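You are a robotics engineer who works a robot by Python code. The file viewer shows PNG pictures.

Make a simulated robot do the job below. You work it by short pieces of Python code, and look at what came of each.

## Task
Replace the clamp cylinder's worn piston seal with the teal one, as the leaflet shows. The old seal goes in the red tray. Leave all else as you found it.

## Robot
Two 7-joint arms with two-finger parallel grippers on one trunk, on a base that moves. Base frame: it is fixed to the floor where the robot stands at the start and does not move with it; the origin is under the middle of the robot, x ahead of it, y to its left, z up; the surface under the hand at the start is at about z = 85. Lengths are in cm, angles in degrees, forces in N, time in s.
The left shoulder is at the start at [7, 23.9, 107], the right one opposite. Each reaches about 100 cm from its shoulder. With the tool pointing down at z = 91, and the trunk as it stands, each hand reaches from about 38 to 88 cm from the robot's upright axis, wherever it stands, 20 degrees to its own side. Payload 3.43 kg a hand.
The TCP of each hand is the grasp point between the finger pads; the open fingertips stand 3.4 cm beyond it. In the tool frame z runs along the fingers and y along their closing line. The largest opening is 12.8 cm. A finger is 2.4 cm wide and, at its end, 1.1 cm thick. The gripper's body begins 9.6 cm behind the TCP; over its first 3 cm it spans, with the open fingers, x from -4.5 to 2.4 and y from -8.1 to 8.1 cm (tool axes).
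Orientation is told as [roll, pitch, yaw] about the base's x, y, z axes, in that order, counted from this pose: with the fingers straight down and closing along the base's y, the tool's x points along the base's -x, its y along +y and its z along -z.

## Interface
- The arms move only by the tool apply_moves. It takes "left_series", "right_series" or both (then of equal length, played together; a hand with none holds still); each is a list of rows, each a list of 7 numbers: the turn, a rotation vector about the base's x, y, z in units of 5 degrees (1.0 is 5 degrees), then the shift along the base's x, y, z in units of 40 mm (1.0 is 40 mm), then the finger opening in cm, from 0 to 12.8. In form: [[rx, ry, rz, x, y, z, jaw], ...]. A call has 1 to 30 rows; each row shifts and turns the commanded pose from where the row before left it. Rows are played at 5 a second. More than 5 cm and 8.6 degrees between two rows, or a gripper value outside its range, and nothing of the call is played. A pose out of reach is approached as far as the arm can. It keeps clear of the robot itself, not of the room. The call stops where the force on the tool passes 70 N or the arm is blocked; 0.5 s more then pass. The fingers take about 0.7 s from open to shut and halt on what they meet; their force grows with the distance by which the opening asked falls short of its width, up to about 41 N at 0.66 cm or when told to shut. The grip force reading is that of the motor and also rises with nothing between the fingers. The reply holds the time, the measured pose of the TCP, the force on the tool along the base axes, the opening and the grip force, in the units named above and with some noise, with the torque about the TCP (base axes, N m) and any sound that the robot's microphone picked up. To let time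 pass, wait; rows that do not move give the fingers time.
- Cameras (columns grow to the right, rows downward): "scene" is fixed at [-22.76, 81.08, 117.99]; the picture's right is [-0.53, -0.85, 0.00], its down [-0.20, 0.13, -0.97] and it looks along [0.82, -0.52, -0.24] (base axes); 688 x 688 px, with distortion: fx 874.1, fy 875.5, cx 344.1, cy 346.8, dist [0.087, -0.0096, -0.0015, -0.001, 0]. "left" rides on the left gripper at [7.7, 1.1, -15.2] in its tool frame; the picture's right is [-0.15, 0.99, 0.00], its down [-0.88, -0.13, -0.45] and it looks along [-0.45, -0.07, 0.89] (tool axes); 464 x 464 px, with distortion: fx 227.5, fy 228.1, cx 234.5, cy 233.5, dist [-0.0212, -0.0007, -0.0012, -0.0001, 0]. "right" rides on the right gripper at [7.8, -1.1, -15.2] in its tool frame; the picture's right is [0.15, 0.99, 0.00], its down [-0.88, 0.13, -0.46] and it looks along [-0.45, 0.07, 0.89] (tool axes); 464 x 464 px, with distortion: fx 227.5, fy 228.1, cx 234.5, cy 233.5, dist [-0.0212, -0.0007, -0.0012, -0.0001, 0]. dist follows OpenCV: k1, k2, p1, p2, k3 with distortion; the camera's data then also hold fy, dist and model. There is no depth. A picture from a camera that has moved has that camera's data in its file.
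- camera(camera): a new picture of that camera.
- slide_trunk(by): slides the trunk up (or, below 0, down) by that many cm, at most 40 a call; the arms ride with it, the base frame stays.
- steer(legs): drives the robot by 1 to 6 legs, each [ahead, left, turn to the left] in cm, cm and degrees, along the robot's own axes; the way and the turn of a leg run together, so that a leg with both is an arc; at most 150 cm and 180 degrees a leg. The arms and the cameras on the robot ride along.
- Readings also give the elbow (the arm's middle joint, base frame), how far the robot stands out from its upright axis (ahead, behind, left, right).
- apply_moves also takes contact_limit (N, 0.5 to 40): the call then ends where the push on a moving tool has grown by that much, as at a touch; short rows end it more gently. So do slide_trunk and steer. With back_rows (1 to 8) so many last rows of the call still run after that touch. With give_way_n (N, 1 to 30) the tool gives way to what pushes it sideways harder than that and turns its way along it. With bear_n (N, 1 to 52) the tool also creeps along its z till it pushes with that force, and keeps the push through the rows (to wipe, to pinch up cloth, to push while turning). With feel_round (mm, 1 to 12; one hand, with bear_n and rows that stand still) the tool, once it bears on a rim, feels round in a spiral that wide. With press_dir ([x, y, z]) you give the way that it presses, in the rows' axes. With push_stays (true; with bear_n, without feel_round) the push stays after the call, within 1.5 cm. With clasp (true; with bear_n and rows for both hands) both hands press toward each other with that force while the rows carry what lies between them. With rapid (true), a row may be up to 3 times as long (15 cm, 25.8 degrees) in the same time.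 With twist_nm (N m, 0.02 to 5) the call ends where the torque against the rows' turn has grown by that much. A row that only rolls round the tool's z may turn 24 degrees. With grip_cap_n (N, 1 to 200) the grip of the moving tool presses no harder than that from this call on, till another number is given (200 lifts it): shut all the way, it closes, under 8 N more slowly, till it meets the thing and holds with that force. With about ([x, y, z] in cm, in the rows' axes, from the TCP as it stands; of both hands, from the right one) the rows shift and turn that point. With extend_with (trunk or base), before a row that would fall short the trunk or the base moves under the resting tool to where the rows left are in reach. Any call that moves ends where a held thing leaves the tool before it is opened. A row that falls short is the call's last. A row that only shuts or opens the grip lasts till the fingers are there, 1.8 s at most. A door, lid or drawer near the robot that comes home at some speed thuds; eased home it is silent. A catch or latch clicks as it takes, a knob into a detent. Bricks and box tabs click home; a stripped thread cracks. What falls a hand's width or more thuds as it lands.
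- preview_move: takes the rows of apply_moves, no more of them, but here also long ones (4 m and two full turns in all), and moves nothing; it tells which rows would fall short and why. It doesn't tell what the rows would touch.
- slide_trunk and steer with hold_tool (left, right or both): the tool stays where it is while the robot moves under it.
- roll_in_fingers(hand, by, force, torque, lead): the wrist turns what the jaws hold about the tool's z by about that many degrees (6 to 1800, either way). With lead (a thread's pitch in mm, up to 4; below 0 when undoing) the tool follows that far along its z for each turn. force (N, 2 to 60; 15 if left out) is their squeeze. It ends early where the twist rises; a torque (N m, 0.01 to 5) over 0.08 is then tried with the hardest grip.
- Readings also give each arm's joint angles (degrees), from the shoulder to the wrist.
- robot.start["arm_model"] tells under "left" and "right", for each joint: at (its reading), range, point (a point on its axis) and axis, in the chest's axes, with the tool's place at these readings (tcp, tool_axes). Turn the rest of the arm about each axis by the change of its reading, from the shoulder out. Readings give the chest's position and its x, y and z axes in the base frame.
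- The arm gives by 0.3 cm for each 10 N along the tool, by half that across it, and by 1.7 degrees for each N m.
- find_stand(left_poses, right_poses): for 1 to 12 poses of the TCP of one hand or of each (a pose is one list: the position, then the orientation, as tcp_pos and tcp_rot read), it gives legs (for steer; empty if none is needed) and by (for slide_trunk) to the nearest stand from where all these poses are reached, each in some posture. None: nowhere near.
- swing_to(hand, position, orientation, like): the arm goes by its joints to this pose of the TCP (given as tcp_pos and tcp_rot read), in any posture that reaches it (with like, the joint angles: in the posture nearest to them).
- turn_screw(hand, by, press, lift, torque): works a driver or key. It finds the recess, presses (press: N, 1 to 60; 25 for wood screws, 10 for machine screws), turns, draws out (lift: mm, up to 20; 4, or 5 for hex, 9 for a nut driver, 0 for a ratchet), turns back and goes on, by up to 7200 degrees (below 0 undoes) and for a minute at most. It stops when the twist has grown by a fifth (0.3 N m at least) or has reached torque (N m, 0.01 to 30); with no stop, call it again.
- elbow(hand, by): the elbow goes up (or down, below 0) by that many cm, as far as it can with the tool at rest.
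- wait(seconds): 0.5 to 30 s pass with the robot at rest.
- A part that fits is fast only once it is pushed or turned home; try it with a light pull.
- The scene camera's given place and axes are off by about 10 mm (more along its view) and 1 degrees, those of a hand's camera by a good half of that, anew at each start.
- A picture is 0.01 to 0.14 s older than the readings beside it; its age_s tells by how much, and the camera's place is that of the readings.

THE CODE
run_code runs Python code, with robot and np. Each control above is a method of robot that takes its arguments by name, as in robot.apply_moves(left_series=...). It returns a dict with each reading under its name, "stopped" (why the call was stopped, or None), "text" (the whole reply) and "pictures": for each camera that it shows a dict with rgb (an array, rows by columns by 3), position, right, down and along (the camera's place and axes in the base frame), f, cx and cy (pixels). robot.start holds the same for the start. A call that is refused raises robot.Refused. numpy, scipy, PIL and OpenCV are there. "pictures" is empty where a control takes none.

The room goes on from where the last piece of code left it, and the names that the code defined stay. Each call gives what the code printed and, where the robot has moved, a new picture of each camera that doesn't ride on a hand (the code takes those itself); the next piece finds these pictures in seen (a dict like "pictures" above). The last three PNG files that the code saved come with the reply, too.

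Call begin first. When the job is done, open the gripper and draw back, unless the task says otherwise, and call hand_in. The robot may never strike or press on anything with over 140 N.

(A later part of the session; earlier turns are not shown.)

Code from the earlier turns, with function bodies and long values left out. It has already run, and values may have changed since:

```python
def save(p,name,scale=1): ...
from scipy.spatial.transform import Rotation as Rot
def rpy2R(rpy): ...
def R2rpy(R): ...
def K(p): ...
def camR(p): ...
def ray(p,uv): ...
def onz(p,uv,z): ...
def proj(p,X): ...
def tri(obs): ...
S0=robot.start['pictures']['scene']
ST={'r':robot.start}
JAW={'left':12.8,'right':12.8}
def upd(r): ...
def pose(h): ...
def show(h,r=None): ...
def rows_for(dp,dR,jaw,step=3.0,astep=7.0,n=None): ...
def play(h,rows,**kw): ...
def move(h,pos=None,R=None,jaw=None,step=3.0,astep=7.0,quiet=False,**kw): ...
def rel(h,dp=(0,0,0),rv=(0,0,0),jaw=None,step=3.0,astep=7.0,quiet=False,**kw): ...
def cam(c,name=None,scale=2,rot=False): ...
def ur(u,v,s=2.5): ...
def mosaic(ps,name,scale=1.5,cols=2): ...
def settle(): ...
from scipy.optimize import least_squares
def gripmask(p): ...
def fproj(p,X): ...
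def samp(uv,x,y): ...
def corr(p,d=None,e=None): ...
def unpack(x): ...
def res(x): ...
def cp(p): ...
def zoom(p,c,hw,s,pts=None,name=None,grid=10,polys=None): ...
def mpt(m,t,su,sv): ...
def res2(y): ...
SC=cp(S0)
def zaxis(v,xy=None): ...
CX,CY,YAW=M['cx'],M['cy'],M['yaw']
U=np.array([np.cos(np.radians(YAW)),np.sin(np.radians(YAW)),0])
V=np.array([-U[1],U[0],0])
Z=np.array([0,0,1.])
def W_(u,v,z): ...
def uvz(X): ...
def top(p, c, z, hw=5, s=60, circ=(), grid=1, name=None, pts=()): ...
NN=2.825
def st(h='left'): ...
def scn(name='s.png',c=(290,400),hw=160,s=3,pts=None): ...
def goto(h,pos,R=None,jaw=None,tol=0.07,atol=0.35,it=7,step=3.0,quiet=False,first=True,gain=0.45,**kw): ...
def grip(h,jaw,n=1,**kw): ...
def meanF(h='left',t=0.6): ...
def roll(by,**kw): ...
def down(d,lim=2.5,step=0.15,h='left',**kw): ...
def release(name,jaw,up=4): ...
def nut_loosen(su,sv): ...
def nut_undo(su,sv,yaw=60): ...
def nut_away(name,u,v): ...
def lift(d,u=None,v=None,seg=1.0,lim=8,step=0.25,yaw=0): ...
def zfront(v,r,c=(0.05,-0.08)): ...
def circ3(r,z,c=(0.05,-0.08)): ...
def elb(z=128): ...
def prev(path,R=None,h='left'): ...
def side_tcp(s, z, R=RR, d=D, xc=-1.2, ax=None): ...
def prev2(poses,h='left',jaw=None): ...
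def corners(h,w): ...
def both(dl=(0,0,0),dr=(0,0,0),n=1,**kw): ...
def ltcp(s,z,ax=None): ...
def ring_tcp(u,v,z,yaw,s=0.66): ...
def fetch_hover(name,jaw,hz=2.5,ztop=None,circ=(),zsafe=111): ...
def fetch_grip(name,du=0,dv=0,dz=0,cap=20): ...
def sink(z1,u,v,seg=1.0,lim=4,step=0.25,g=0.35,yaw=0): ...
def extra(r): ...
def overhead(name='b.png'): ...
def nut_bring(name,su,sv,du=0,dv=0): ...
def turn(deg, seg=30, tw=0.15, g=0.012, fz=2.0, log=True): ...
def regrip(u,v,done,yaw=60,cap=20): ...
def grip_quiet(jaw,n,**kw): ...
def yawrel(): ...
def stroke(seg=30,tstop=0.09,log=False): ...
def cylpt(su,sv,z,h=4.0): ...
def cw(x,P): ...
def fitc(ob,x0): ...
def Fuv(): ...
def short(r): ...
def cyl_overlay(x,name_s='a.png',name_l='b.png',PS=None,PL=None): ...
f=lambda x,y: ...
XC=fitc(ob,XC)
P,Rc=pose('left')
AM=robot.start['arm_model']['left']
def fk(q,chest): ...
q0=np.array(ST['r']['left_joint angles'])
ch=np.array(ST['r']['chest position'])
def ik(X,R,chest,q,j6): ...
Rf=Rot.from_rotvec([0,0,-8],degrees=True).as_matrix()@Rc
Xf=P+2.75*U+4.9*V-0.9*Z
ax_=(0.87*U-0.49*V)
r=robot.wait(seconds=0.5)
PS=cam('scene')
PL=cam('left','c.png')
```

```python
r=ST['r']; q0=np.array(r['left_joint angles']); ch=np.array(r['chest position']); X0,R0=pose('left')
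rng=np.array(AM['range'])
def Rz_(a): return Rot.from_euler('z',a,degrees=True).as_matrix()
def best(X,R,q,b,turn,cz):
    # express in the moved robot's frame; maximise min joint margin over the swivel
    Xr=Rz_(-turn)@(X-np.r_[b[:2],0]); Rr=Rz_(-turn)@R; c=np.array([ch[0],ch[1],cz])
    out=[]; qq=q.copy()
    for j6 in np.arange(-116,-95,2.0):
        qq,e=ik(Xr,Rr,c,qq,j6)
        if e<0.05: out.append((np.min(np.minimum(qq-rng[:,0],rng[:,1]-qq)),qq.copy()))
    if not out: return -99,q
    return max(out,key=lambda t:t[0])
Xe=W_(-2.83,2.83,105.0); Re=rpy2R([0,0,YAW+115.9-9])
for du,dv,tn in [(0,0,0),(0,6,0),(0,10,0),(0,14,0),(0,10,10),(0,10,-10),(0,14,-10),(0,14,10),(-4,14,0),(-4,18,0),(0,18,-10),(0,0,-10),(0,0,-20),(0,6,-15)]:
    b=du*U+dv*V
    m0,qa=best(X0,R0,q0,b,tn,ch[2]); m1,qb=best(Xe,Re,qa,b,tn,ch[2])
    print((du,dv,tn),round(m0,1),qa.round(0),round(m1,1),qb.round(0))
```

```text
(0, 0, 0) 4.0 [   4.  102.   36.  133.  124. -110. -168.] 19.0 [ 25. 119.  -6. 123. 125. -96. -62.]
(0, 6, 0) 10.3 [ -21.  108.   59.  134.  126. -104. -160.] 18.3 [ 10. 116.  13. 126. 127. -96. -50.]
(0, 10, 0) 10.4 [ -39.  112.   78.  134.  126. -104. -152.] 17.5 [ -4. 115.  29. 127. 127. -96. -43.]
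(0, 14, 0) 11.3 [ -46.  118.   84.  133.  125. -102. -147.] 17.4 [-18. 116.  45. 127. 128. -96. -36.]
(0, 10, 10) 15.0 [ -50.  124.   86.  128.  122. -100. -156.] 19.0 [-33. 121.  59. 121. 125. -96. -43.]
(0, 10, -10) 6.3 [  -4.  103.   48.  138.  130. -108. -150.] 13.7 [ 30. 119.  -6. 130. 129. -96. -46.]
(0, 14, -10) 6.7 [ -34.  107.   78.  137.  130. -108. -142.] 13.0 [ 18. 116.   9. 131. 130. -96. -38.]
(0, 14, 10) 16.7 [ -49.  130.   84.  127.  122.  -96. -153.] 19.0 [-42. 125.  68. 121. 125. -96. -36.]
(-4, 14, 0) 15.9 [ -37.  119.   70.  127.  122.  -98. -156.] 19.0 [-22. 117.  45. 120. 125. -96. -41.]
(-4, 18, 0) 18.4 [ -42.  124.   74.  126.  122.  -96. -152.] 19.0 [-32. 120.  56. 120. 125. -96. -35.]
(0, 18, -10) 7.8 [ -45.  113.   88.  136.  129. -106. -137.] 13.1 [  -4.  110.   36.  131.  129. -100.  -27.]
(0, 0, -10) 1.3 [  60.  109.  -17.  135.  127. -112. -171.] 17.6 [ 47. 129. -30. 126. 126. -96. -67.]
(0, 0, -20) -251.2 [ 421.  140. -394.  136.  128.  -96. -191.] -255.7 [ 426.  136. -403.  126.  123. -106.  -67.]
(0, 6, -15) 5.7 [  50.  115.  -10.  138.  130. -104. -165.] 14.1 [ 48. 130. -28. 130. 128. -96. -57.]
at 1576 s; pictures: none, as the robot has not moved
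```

```python
print(YAW,X0,Xe)
print(R0.round(2)); print(Re.round(2))
x,rr,_=fk(q0,ch); print(x,rr.round(2))
print(Rot.from_matrix(Re@R0.T).as_rotvec(degrees=True))
qq=q0.copy()
for s in np.linspace(0,1,6):
    X=X0+(Xe-X0)*s; R=Rot.from_rotvec(Rot.from_matrix(Re@R0.T).as_rotvec()*s).as_matrix()@R0
    qq,e=ik(X,R,ch,qq,-114); print(s,qq.round(1),e)
```

```text
24.64302267390699 [ 30.69  43.21 105.71] [ 30.96  49.25 105.  ]
[[ 0.77 -0.63  0.05]
 [-0.64 -0.77  0.05]
 [ 0.01 -0.06 -1.  ]]
[[-0.04  1.   -0.06]
 [ 1.    0.04  0.  ]
 [ 0.01 -0.06 -1.  ]]
[ 30.38  42.98 106.11] [[ 0.77 -0.63  0.05]
 [-0.64 -0.77  0.05]
 [ 0.01 -0.07 -1.  ]]
[ -0.    -0.   131.54]
0.0 [ -11.8   98.8   54.9  132.5  124.3 -114.  -165.1] 1.2789769243681803e-13
0.2 [  -2.    99.7   42.8  131.3  123.3 -114.  -141.9] 2.6076918402395677e-12
0.4 [   5.5  100.5   32.9  129.6  122.6 -114.  -118.9] 1.0302869668521453e-13
0.6000000000000001 [  11.7  101.2   24.5  127.5  122.1 -114.   -95.9] 4.263256414560601e-14
0.8 [  17.6  101.5   16.9  125.4  121.8 -114.   -72.9] 6.1632761116925394e-09
1.0 [  23.9  101.5    9.4  123.3  121.4 -114.   -49.8] 1.5538432762696175e-09
at 1576 s; pictures: none, as the robot has not moved
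```

```python
R0=np.diag([-1.,1.,-1.])
Xn,Rn=pose('left'); print(Rn.round(2), fk(q0,ch)[1].round(2))
Xe=W_(-2.83,2.83,105.0); Re=rpy2R([0,0,YAW+115.9-9])
for du,dv,tn in [(0,0,0),(0,6,0),(0,10,0),(0,14,0),(0,10,10),(0,10,-10),(0,14,-10),(0,14,10),(-4,14,0),(-4,18,0),(0,18,0),(0,18,-10),(0,22,-10),(0,22,0)]:
    b=du*U+dv*V
    m0,qa=best(Xn,Rn,q0,b,tn,ch[2]); m1,qb=best(Xe,Re,qa,b,tn,ch[2])
    print((du,dv,tn),round(m0,1),qa.round(0),round(m1,1),qb.round(0))
```

```text
[[ 0.77 -0.63  0.05]
 [-0.64 -0.77  0.05]
 [ 0.01 -0.06 -1.  ]] [[ 0.77 -0.63  0.05]
 [-0.64 -0.77  0.05]
 [ 0.01 -0.07 -1.  ]]
(0, 0, 0) 4.0 [   4.  102.   36.  133.  124. -110. -168.] -16.3 [  31.   98.    7.  125.  120. -116. -188.]
(0, 6, 0) 10.3 [ -21.  108.   59.  134.  126. -104. -160.] -3.6 [ -40.   98.   81.  127.  122. -116. -176.]
(0, 10, 0) 10.4 [ -39.  112.   78.  134.  126. -104. -152.] 1.6 [ -46.  103.   85.  128.  123. -112. -170.]
(0, 14, 0) 11.3 [ -46.  118.   84.  133.  125. -102. -147.] 6.1 [ -49.  109.   86.  129.  123. -108. -166.]
(0, 10, 10) 15.0 [ -50.  124.   86.  128.  122. -100. -156.] -0.4 [ -64.  116.  100.  123.  119. -110. -172.]
(0, 10, -10) 6.3 [  -4.  103.   48.  138.  130. -108. -150.] 1.0 [  35.   99.    6.  132.  126. -114. -171.]
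(0, 14, -10) 6.7 [ -34.  107.   78.  137.  130. -108. -142.] 5.0 [   2.  100.   38.  133.  127. -110. -166.]
(0, 14, 10) 16.7 [ -49.  130.   84.  127.  122.  -96. -153.] 3.3 [ -62.  122.   96.  123.  120. -106. -169.]
(-4, 14, 0) 15.9 [ -37.  119.   70.  127.  122.  -98. -156.] 2.3 [ -60.  110.   96.  123.  119. -112. -170.]
(-4, 18, 0) 18.4 [ -42.  124.   74.  126.  122.  -96. -152.] 5.7 [ -58.  115.   92.  122.  119. -108. -166.]
(0, 18, 0) 12.9 [ -50.  124.   87.  131.  124. -100. -143.] 9.8 [ -50.  115.   85.  128.  123. -104. -162.]
(0, 18, -10) 7.8 [ -45.  113.   88.  136.  129. -106. -137.] 9.6 [ -13.  106.   50.  133.  127. -104. -162.]
(0, 22, -10) 9.6 [ -50.  119.   91.  134.  127. -104. -133.] 11.9 [ -30.  110.   66.  132.  127. -102. -157.]
(0, 22, 0) 15.2 [ -49.  130.   84.  129.  124.  -96. -141.] 12.7 [ -50.  120.   83.  127.  123. -100. -159.]
at 1576 s; pictures: none, as the robot has not moved
```

```python
def jinfo():
    r=ST['r']; print('q',r['left_joint angles'],'elb',r['left_elbow'],'base',r['robot x, y, heading'],'chest',r['chest position'])
def basemove(du,dv,hold='left',**kw):
    d=du*U+dv*V; hd=ST['r']['robot x, y, heading'][2]; d=Rz_(-hd)@d
    if hold: kw['hold_tool']=hold
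    r=upd(robot.steer(legs=[[float(d[0]),float(d[1]),0.0]],**kw)); st(); jinfo(); print(extra(r),r['text'].split('\n')[0]); return r
r=basemove(-0.2,5,contact_limit=12)
print(meanF())
PS=cam('scene'); PL=cam('left')
cyl_overlay(XC,PS=PS,PL=PL)
```

```text
uvz [ -5.61  -2.34 105.74] rot -3.6 -0.2 116.7 Fuvz [4.5 4.5 7.2] T [ 0.47 -0.61  0.04] w 1.48 gf 22.0 stop None t 1578.3
q [-21.2, 106.6, 61.4, 133.4, 125.9, -106.6, -159.1] elb [11.37, 68.65, 118.74] base [-2.38, 4.16, -0.1] chest [-2.12, 4.48, 105.19]
[] time_s: 1578.3
[4.38 3.4  1.5 ]
at 1579 s; pictures: scene, a.png, b.png
```

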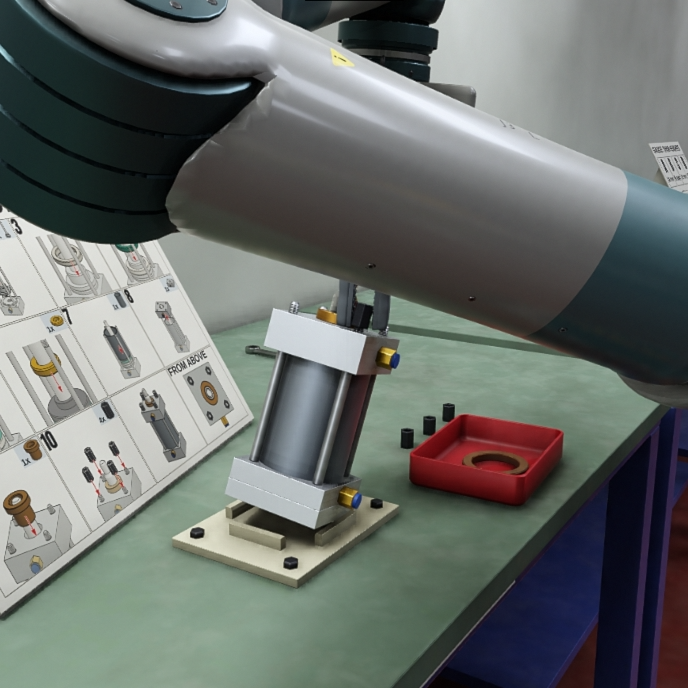

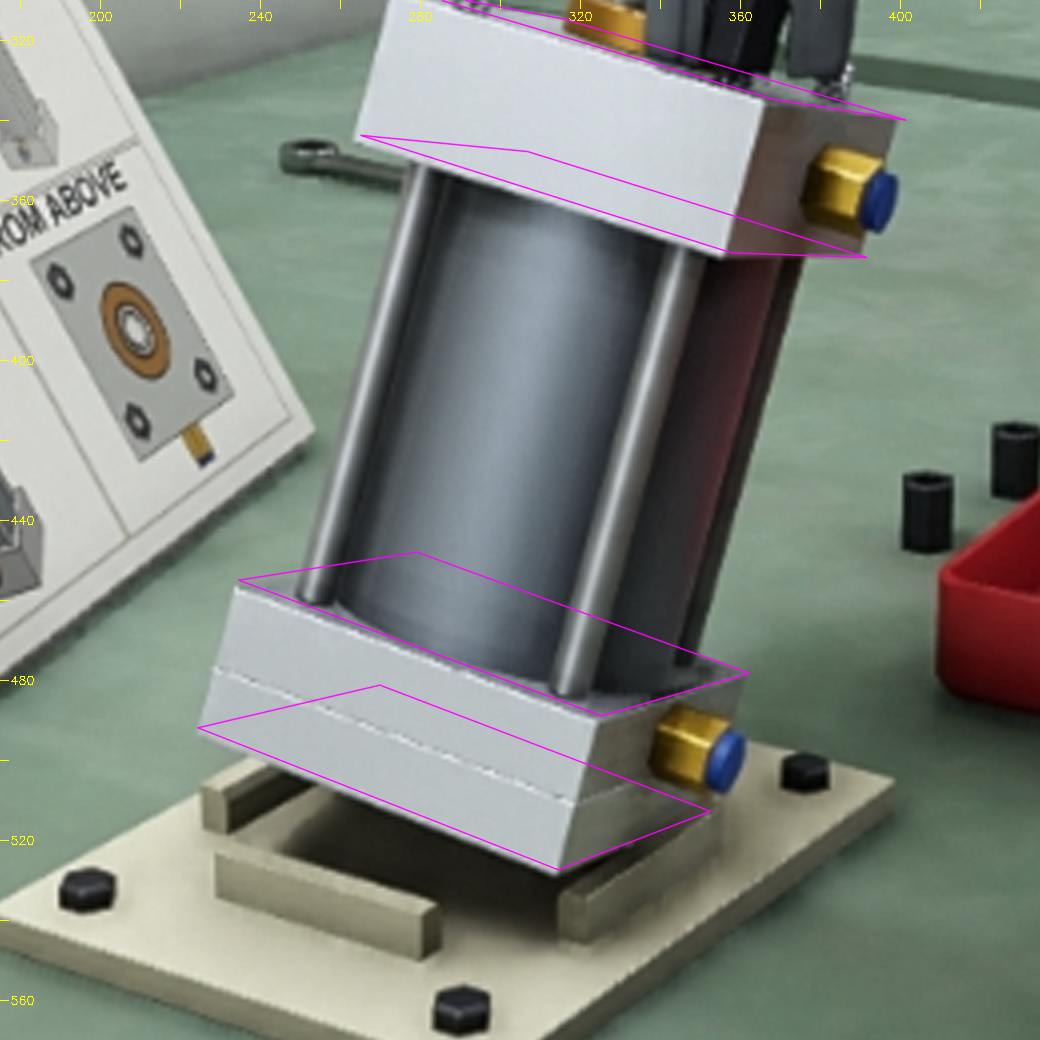

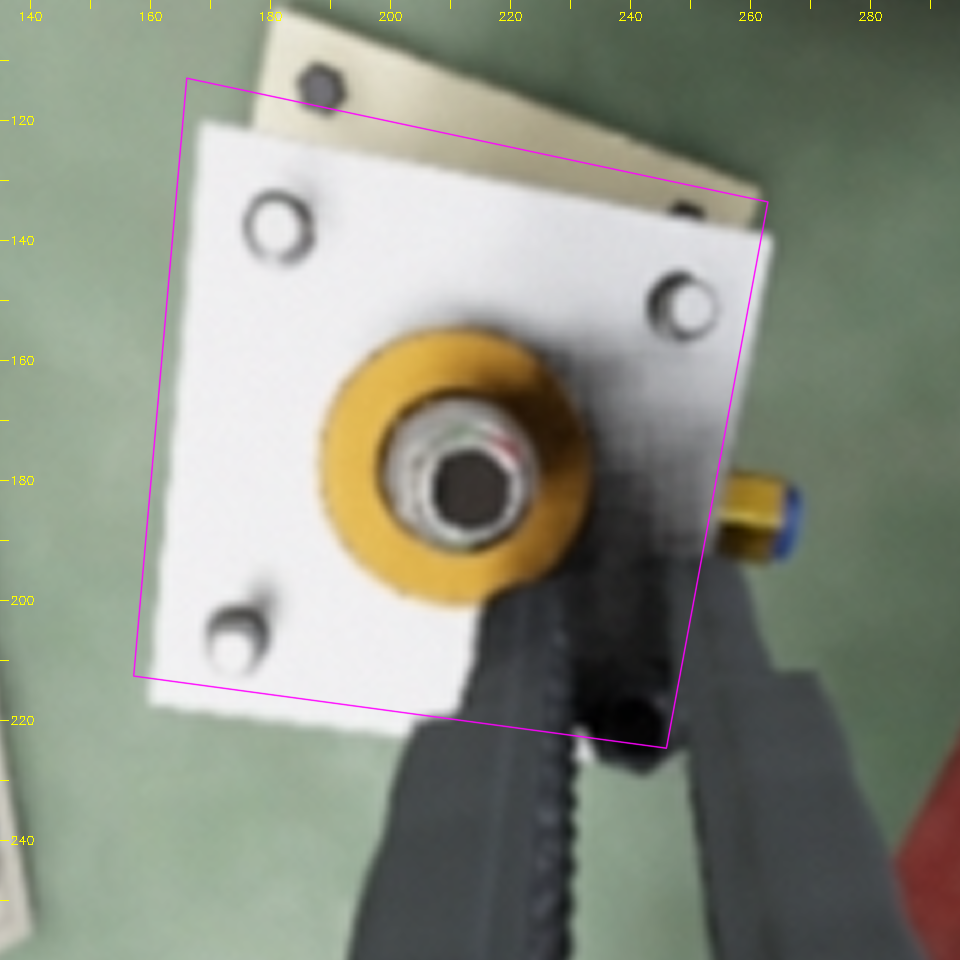

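```python
r=basemove(-0.2,5.5,contact_limit=12); F=meanF(); print(F)
if not r['stopped'] and np.linalg.norm(F)<14:
    r=basemove(-0.2,5.5,contact_limit=12); print(meanF())
st()
PS=cam('scene'); PL=cam('left')
cyl_overlay(XC,PS=PS,PL=PL)
```

```text
uvz [ -5.48  -2.32 105.7 ] rot -4.5 -0.3 116.7 Fuvz [4.3 2.7 0.4] T [ 0.31 -0.42  0.  ] w 1.44 gf 20.6 stop None t 1581.0
q [-24.3, 115.9, 60.6, 133.2, 126.0, -98.0, -155.4] elb [12.4, 70.51, 124.02] base [-5.06, 9.09, 0.3] chest [-4.59, 9.47, 105.16]
[] time_s: 1581.0
[4.43 3.03 0.3 ]
uvz [ -5.32  -2.44 105.59] rot -5.4 -0.4 116.7 Fuvz [ 6.1  2.8 -0.8] T [ 0.27 -0.44 -0.06] w 1.44 gf 19.2 stop None t 1583.7
q [-27.5, 125.1, 60.8, 131.6, 126.0, -90.9, -152.0] elb [13.51, 71.63, 128.3] base [-7.95, 13.91, -0.2] chest [-7.04, 14.17, 105.1]
[] time_s: 1583.7
[ 4.3   2.52 -0.61]
uvz [ -5.33  -2.37 105.77] rot -5.9 -0.3 116.6 Fuvz [ 4.4  2.2 -0.4] T [ 0.13 -0.3  -0.04] w 1.4 gf 18.5 stop None t 1584.2
at 1584 s; pictures: scene, a.png, b.png
```

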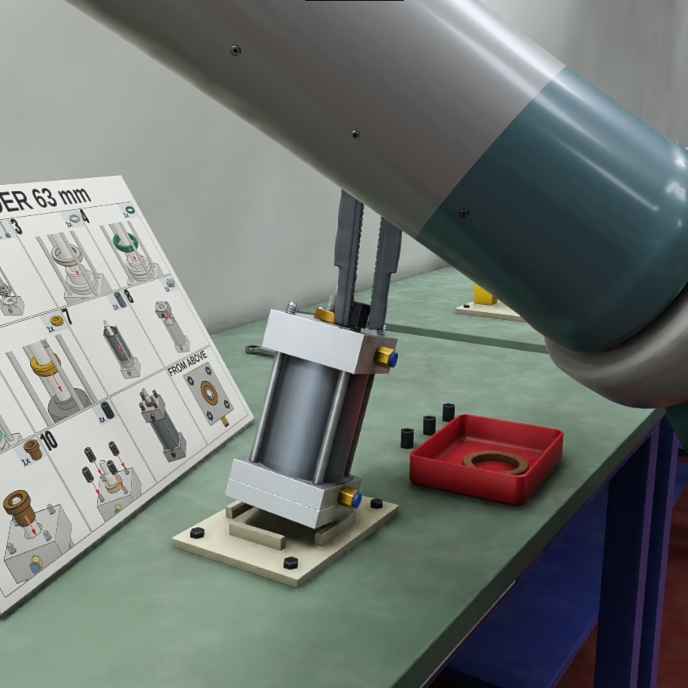

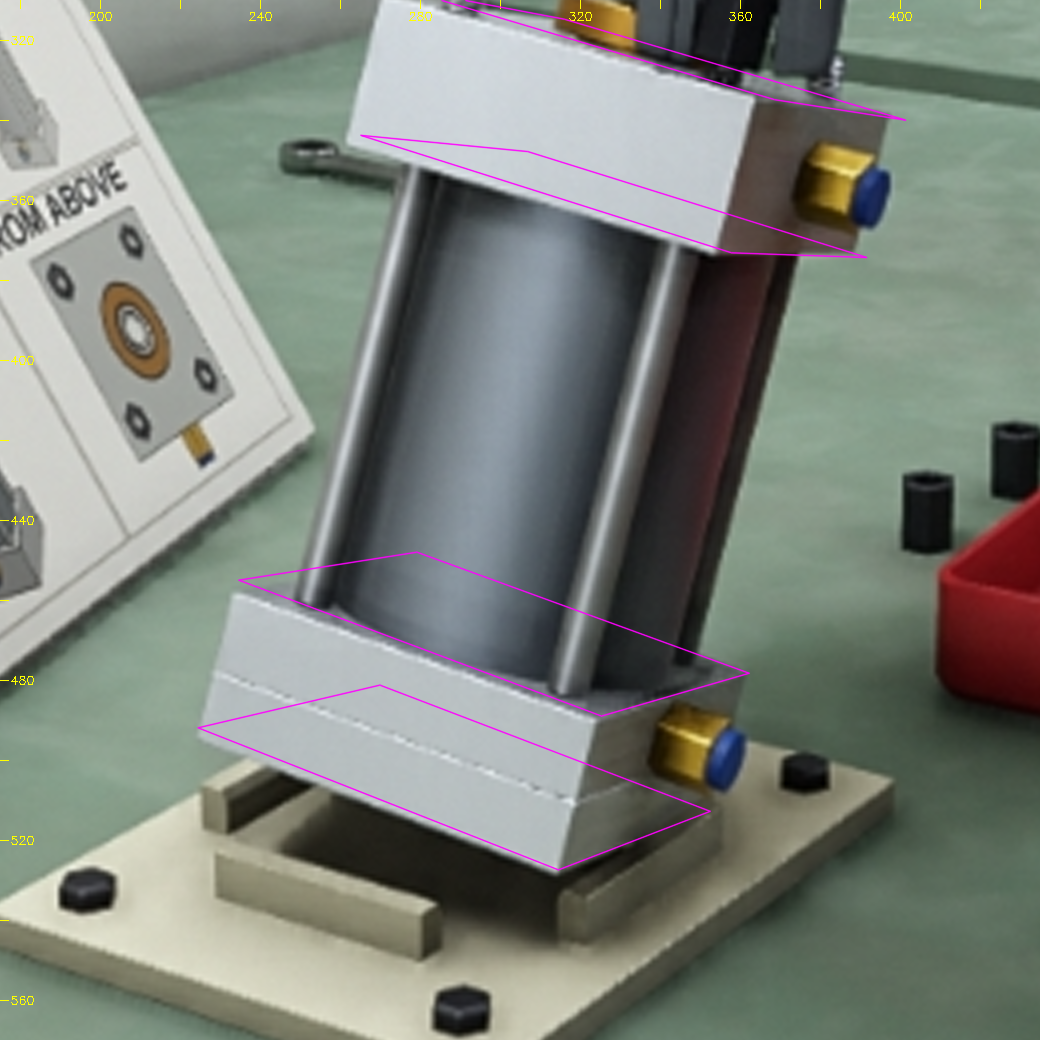

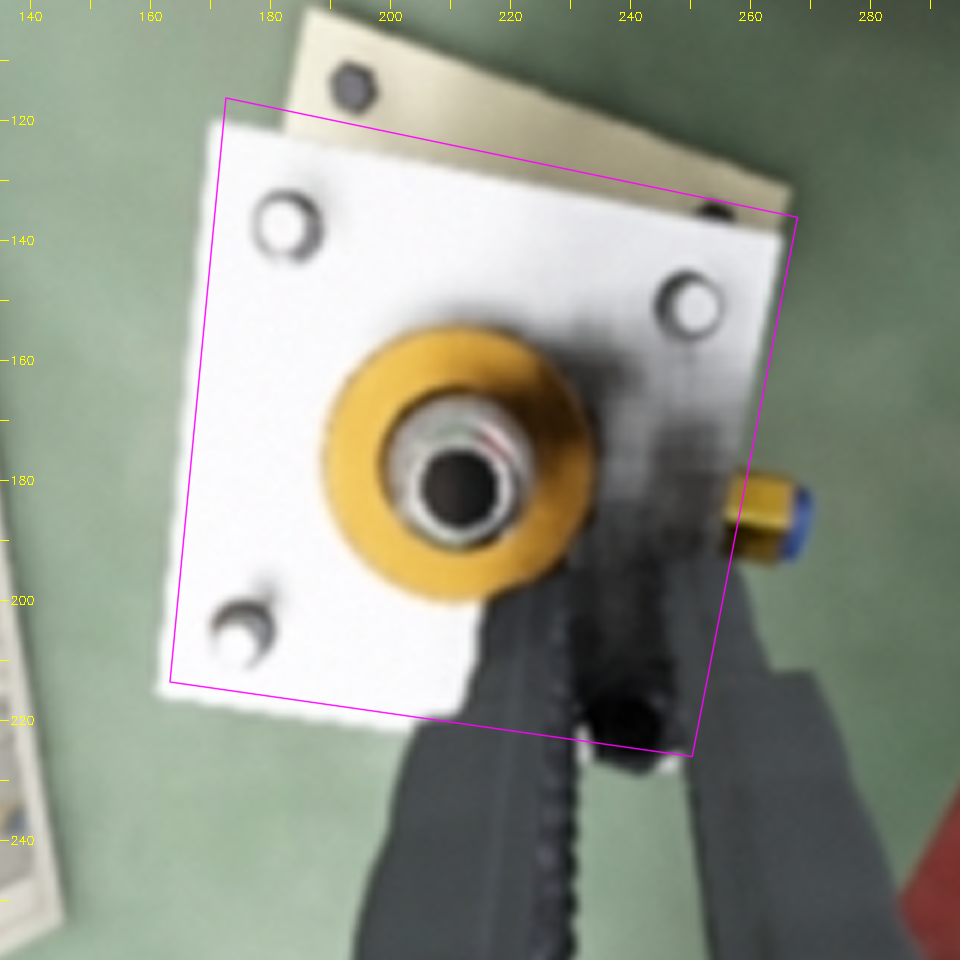

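```python
from scipy.ndimage import map_coordinates, gaussian_filter
def _edges():
    E=[]
    for z in (85.8,88.81,97.82):
        E+=[('s',cylpt(1,1,z),cylpt(-1,1,z),.08,.92),('s',cylpt(-1,1,z),cylpt(-1,-1,z),.08,.9)]
    E+=[('s',cylpt(1,1,100.77),cylpt(-1,1,100.77),.05,.95)]
    for za,zb in((85.8,88.81),(97.82,100.77)):
        for a,b in((1,1),(-1,1)): E.append(('s',cylpt(a,b,za),cylpt(a,b,zb),.12,.88))
    E.append(('s',cylpt(-1,-1,97.82),cylpt(-1,-1,100.77),.1,.9))
    return E
def track(x0,PS,win=(5,3,2),ground=True):
    img=gaussian_filter(PS['rgb'].astype(float),(0.6,0.6,0)); x=np.array(x0,float)
    for w in win:
        obs=[]
        for _,A,B,t0,t1 in _edges():
            n=int(np.linalg.norm(B-A)*2.5); P=A+np.linspace(t0,t1,n)[:,None]*(B-A)
            uv=fproj(SC,np.array([W_(*cw(x,p)) for p in P])); d=uv[-1]-uv[0]; d/=np.linalg.norm(d); nn=np.array([-d[1],d[0]])
            ss=np.arange(-w,w+.01,.25)
            for p,c in zip(P,uv):
                def smp(o):
                    pts=c[None]+(ss[:,None]+o)*nn
                    return np.stack([sum(map_coordinates(img[...,k],[pts[:,1]+j*d[1],pts[:,0]+j*d[0]],order=1) for j in(-1,0,1))/3 for k in range(3)],1)
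                g=np.linalg.norm(smp(.5)-smp(-.5),axis=1)*np.exp(-(ss/w)**2*.5); i=g.argmax()
                if g[i]>12 and 0<i<len(ss)-1: obs.append((p,c+ss[i]*nn,nn))
        Pm=np.array([o[0] for o in obs]); Cm=np.array([o[1] for o in obs]); Nm=np.array([o[2] for o in obs])
        def f(x):
            Q=cw(x,Pm); Wd=np.array([CX,CY,0])+Q[:,:1]*U+Q[:,1:2]*V+Q[:,2:]*Z
            res=((fproj(SC,Wd)-Cm)*Nm).sum(1)
            zs=[cw(x,cylpt(a,b,85.8))[2] for a in(-1,1) for b in(-1,1)]
            return np.r_[res,(min(zs)-85.8)*(30 if ground else 0)]
        s_=least_squares(f,x,loss='soft_l1',f_scale=0.4); x=s_.x
    return x,np.median(np.abs(s_.fun)),len(obs)
def crep(x):
    print('cyl',x.round(2),'corners',{(a,b):cw(x,cylpt(a,b,85.8)).round(2).tolist() for a in(-1,1) for b in(-1,1)},'nut',cw(x,np.array([-NN,NN,102.5-85.8])).round(2))
XT,e_,n_=track(XC,PS); print(e_,n_); crep(XT)
cyl_overlay(XT,PS=PS,PL=PL)
print('S0 check',track([0,0,0,0,0,85.8],S0) if isinstance(S0,dict) else type(S0))
prev2([(W_(-2.9,-2.3,105.7),[0,0,YAW+106]),(W_(-2.83,2.83,104.6),[0,0,YAW+104])])
```

```text
0.2081038548096782 167
cyl [15.35 -7.55  8.25 -0.28  0.32 87.41] corners {(-1, -1): [-3.57, -3.99, 85.8], (-1, 1): [-4.84, 3.64, 87.83], (1, -1): [4.28, -3.0, 86.98], (1, 1): [3.01, 4.63, 89.01]} nut [ -5.34  -1.89 103.66]
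S0 check (array([-0.34, -0.15,  0.05,  0.07, -0.12, 85.83]), np.float64(0.2467233285625217), 139)
every row is in reach
at 1584 s; pictures: scene, a.png, b.png
```

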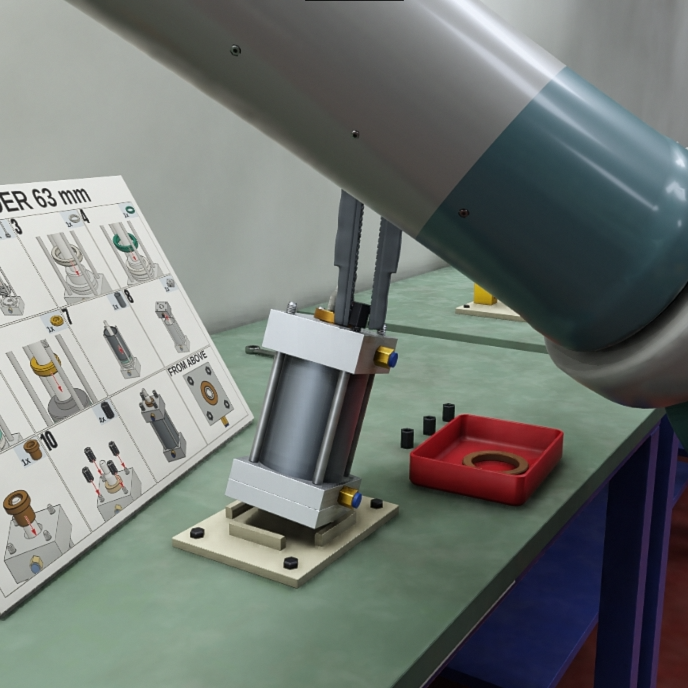

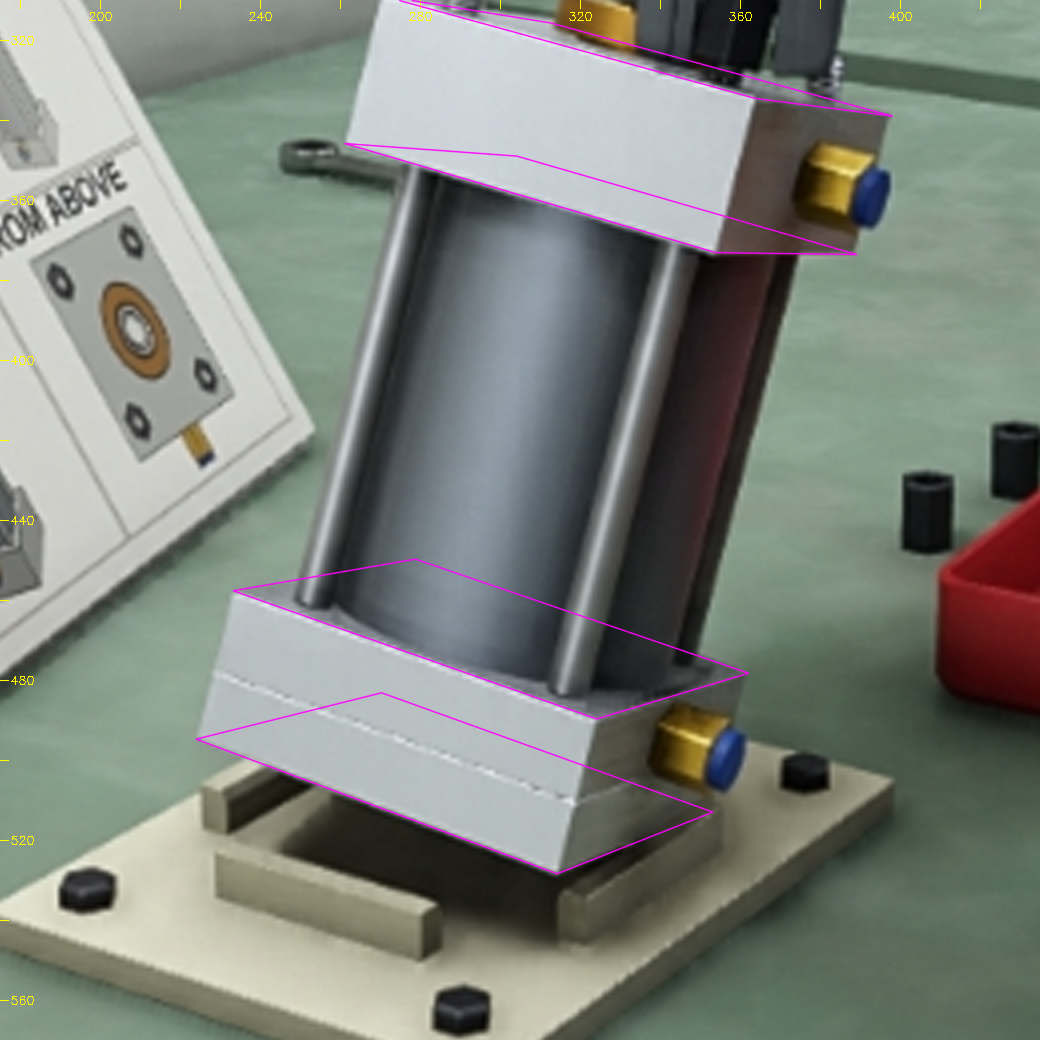

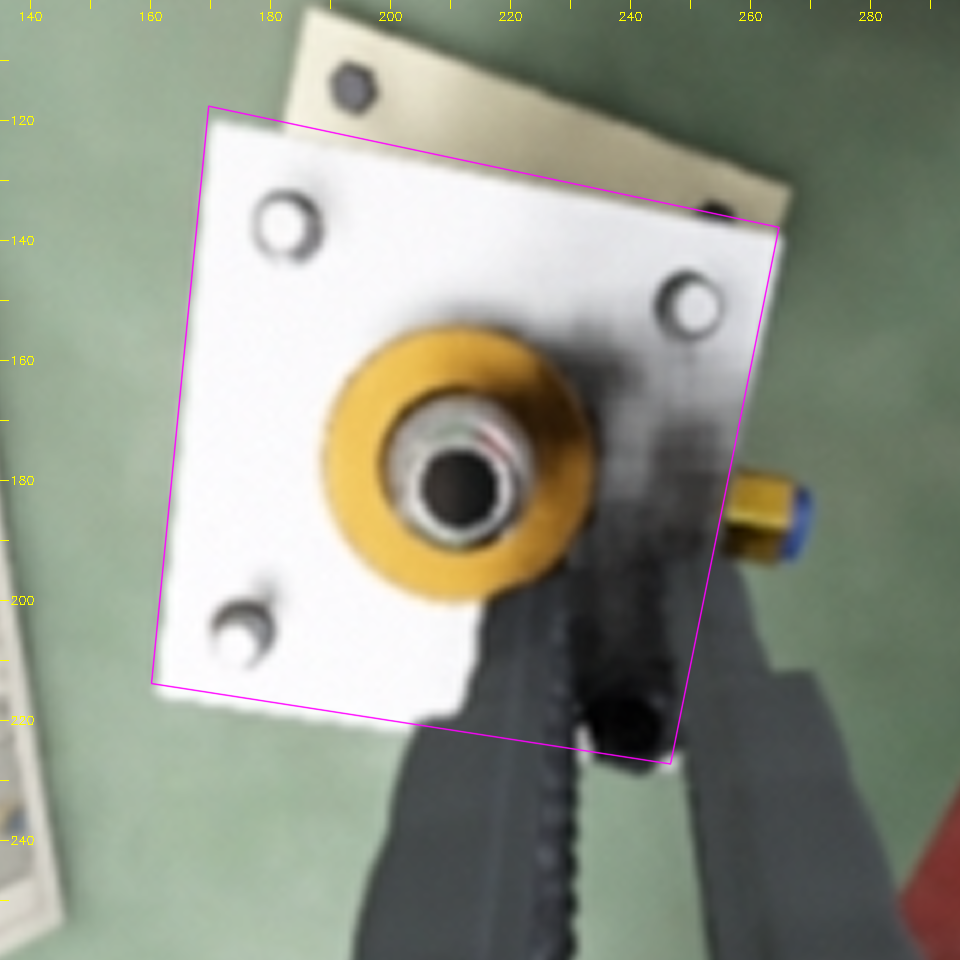

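```python
print(JAW)
FM=meanF()
def rstep(du,dv,dyaw,fz,ru=0,rv_=0,dzff=0.0,trk=True):
    global XT,FM,PS
    dz=dzff+np.clip(0.02*(FM[2]-fz),-0.15,0.15)
    r=rel('left',du*U+dv*V+dz*Z,ru*U+rv_*V+dyaw*Z,step=0.2,astep=1.0,quiet=True,contact_limit=14,about=[0,0,-2.4])
    bad=bool(r['stopped']) or short(r)
    if extra(r): print(extra(r))
    FM=meanF(); st()
    if trk:
        PS=cam('scene'); XT,e,n=track(XT,PS,win=(7,4,2)); print('   F',FM.round(1),'e',round(e,2),end=' '); crep(XT)
    return bad or np.linalg.norm(FM[:2])>14
assert JAW['left']==0
for i in range(3):
    if rstep(0.3,0.1,-1.7,-6,ru=0.6,rv_=-0.3): print('halt'); break
jinfo(); PL=cam('left'); cyl_overlay(XT,PS=PS,PL=PL)
```

```text
{'left': 0, 'right': 7.2}
uvz [ -4.94  -2.39 105.77] rot -6.4 -1.1 114.9 Fuvz [ 4.4  3.6 -2.6] T [ 0.23 -0.28 -0.02] w 1.32 gf 19.4 stop None t 1586.7
   F [ 4.2  3.2 -2.8] e 0.24 cyl [15.15 -6.09  8.27 -0.27  0.35 87.3 ] corners {(-1, -1): [-3.59, -3.98, 85.8], (-1, 1): [-4.83, 3.66, 87.82], (1, -1): [4.29, -2.96, 86.79], (1, 1): [3.04, 4.68, 88.81]} nut [ -4.92  -1.78 103.69]
uvz [ -4.68  -2.07 105.77] rot -7.2 -1.4 113.2 Fuvz [ 2.8  2.7 -6.1] T [ 0.15 -0.25  0.03] w 1.28 gf 17.7 stop None t 1588.3
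   F [ 2.6  2.5 -5.6] e 0.26 cyl [14.58 -5.27  8.13 -0.25  0.34 87.23] corners {(-1, -1): [-3.59, -4.0, 85.82], (-1, 1): [-4.8, 3.66, 87.77], (1, -1): [4.3, -2.97, 86.69], (1, 1): [3.09, 4.69, 88.64]} nut [ -4.68  -1.6  103.7 ]
uvz [ -4.63  -2.18 105.73] rot -7.3 -1.7 111.7 Fuvz [-2.3  1.5 -5.1] T [ 0.14 -0.12  0.06] w 1.27 gf 17.1 stop None t 1590.0
   F [-2.4  1.8 -5.6] e 0.23 cyl [14.34 -4.88  7.32 -0.23  0.28 87.2 ] corners {(-1, -1): [-3.63, -4.03, 85.84], (-1, 1): [-4.73, 3.66, 87.77], (1, -1): [4.27, -3.1, 86.64], (1, 1): [3.18, 4.58, 88.57]} nut [ -4.54  -1.54 103.72]
q [-28.0, 125.5, 60.9, 131.2, 124.4, -92.3, -157.1] elb [14.0, 71.42, 128.43] base [-7.96, 13.91, -0.2] chest [-7.09, 14.12, 105.09]
at 1590 s; pictures: scene, a.png, b.png
```

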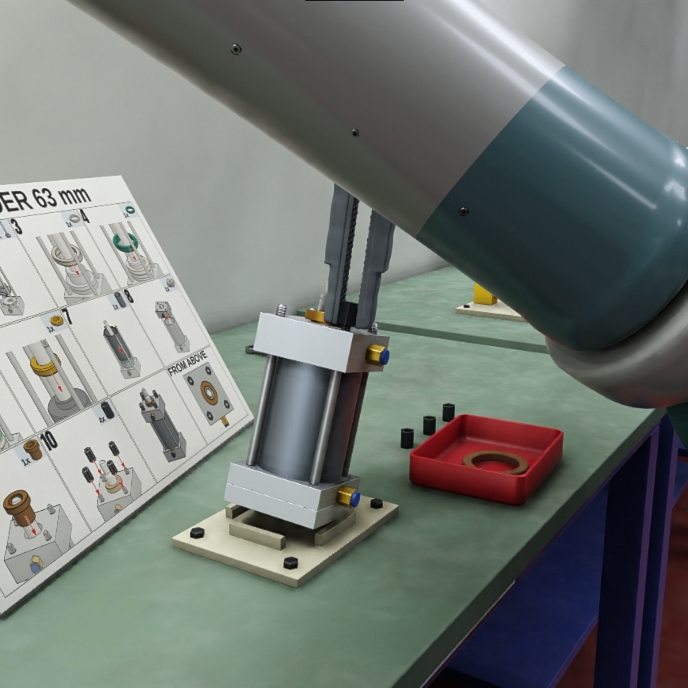

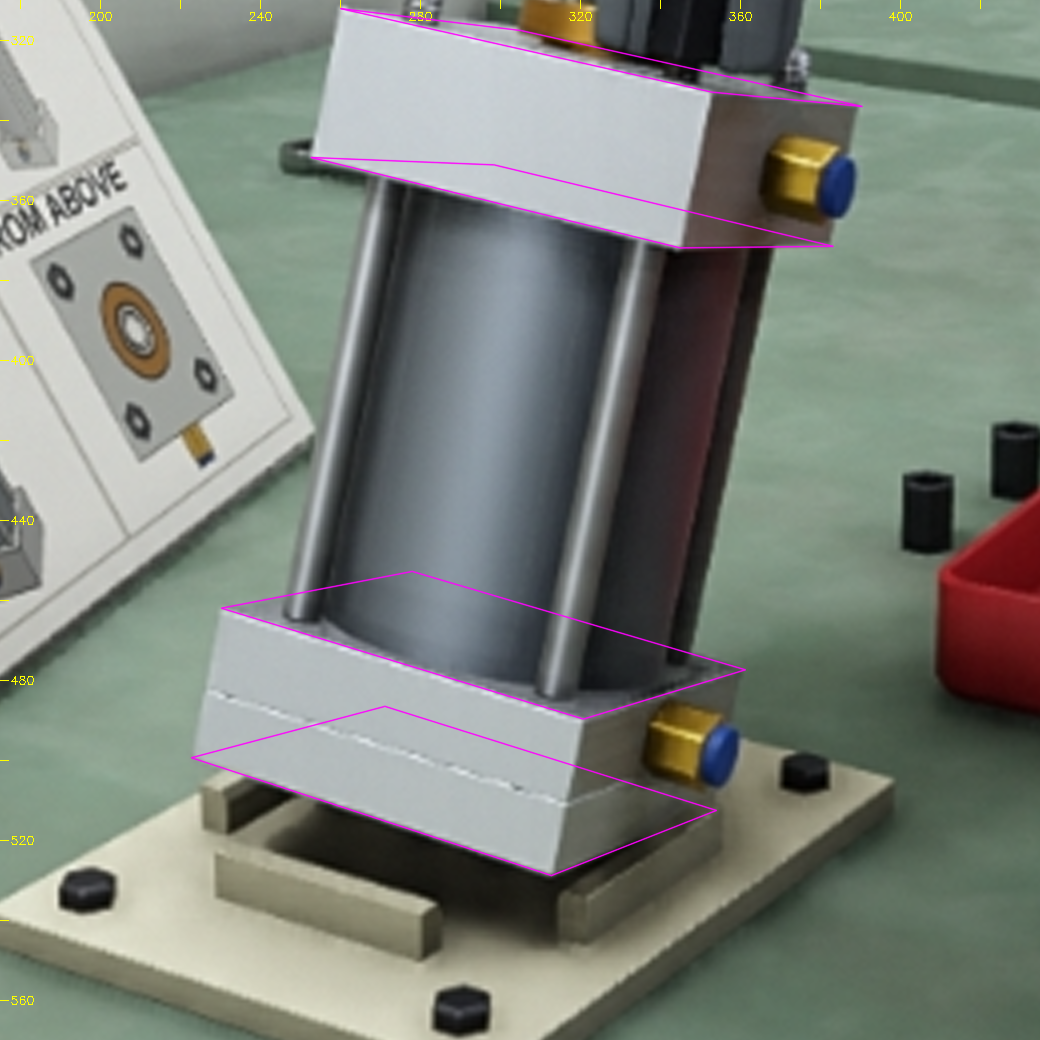

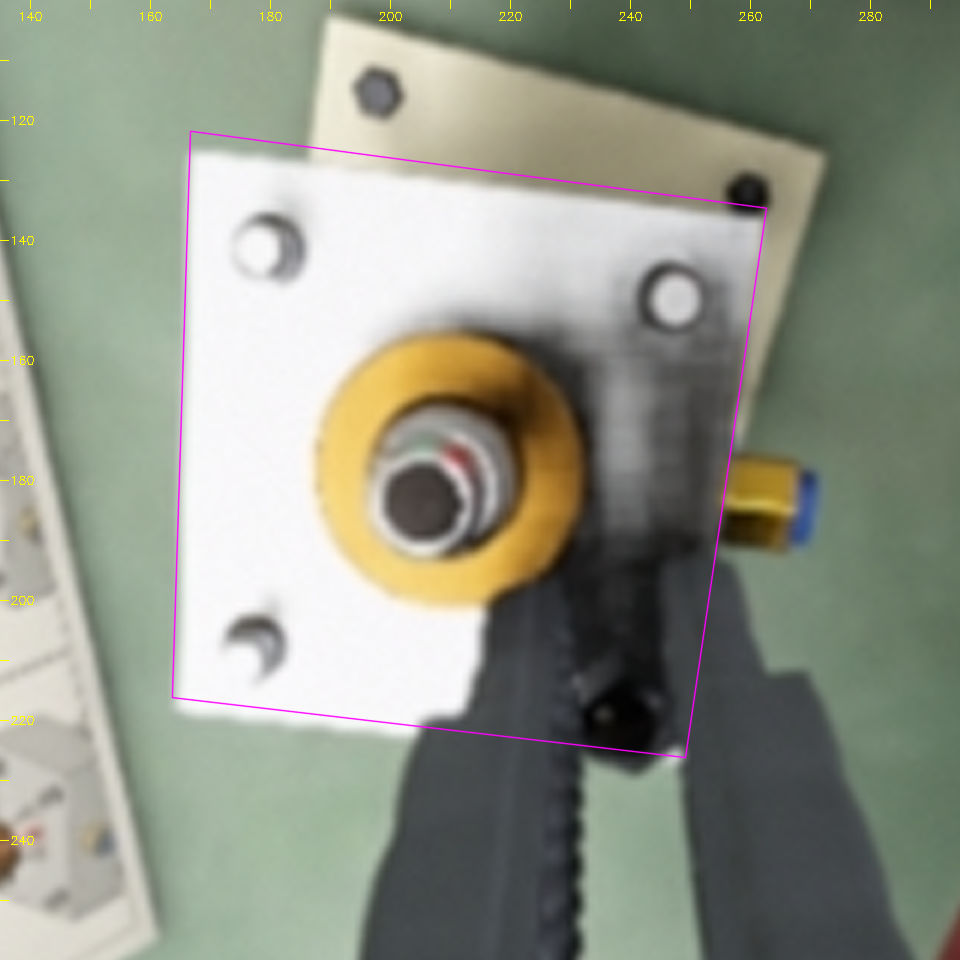

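```python
grip('left',0,2,grip_cap_n=32); FM=meanF(); print(FM)
for i in range(4):
    if rstep(0.0,0.0,-0.5,-12,ru=0.0,rv_=0.8): print('halt'); break
jinfo(); PL=cam('left'); cyl_overlay(XT,PS=PS,PL=PL)
```

```text
uvz [ -4.64  -2.22 105.73] rot -7.6 -2.0 111.6 Fuvz [-2.1  1.5 -3.6] T [ 0.19 -0.22  0.05] w 1.23 gf 40.7 stop None t 1590.4
[-1.71  2.   -3.93]
uvz [ -4.54  -2.15 105.82] rot -7.2 -2.2 111.0 Fuvz [-0.1  2.5 -5.8] T [ 0.27 -0.59 -0.06] w 1.21 gf 41.5 stop None t 1592.3
   F [ 0.3  2.3 -5. ] e 0.21 cyl [14.44 -4.32  7.44 -0.19  0.25 87.23] corners {(-1, -1): [-3.6, -4.07, 85.89], (-1, 1): [-4.7, 3.61, 87.84], (1, -1): [4.31, -3.12, 86.62], (1, 1): [3.21, 4.56, 88.56]} nut [ -4.34  -1.6  103.79]
uvz [ -4.42  -2.04 105.94] rot -6.6 -2.1 110.4 Fuvz [ 3.4  1.4 -9.6] T [ 0.14 -0.68 -0.06] w 1.21 gf 40.8 stop None t 1593.5
   F [ 2.8  2.  -9.2] e 0.23 cyl [14.26 -4.27  7.77 -0.18  0.23 87.25] corners {(-1, -1): [-3.56, -4.11, 85.92], (-1, 1): [-4.7, 3.57, 87.85], (1, -1): [4.34, -3.11, 86.65], (1, 1): [3.2, 4.57, 88.57]} nut [ -4.32  -1.59 103.81]
uvz [ -4.33  -2.08 105.83] rot -5.9 -2.4 109.7 Fuvz [  5.2   1.  -11.5] T [ 0.21 -0.74 -0.12] w 1.21 gf 40.9 stop None t 1594.8
   F [  5.3   1.5 -11.5] e 0.25 cyl [14.42 -3.58  7.14 -0.27  0.24 87.18] corners {(-1, -1): [-3.7, -4.06, 85.89], (-1, 1): [-4.75, 3.63, 87.85], (1, -1): [4.22, -3.14, 86.51], (1, 1): [3.17, 4.55, 88.47]} nut [ -4.2   -1.58 103.79]
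uvz [ -4.13  -2.11 105.87] rot -5.3 -2.7 109.4 Fuvz [  6.1   2.2 -12.3] T [ 0.14 -0.75 -0.15] w 1.21 gf 41.4 stop None t 1596.1
   F [  6.3   1.2 -11.3] e 0.24 cyl [14.52 -3.46  6.98 -0.29  0.24 87.21] corners {(-1, -1): [-3.74, -4.05, 85.92], (-1, 1): [-4.76, 3.63, 87.89], (1, -1): [4.19, -3.15, 86.52], (1, 1): [3.17, 4.53, 88.49]} nut [ -4.18  -1.6  103.83]
q [-28.9, 125.6, 61.0, 129.5, 125.5, -92.9, -160.6] elb [14.38, 71.15, 128.25] base [-7.95, 13.91, -0.2] chest [-6.97, 14.22, 105.07]
at 1596 s; pictures: scene, a.png, b.png
```

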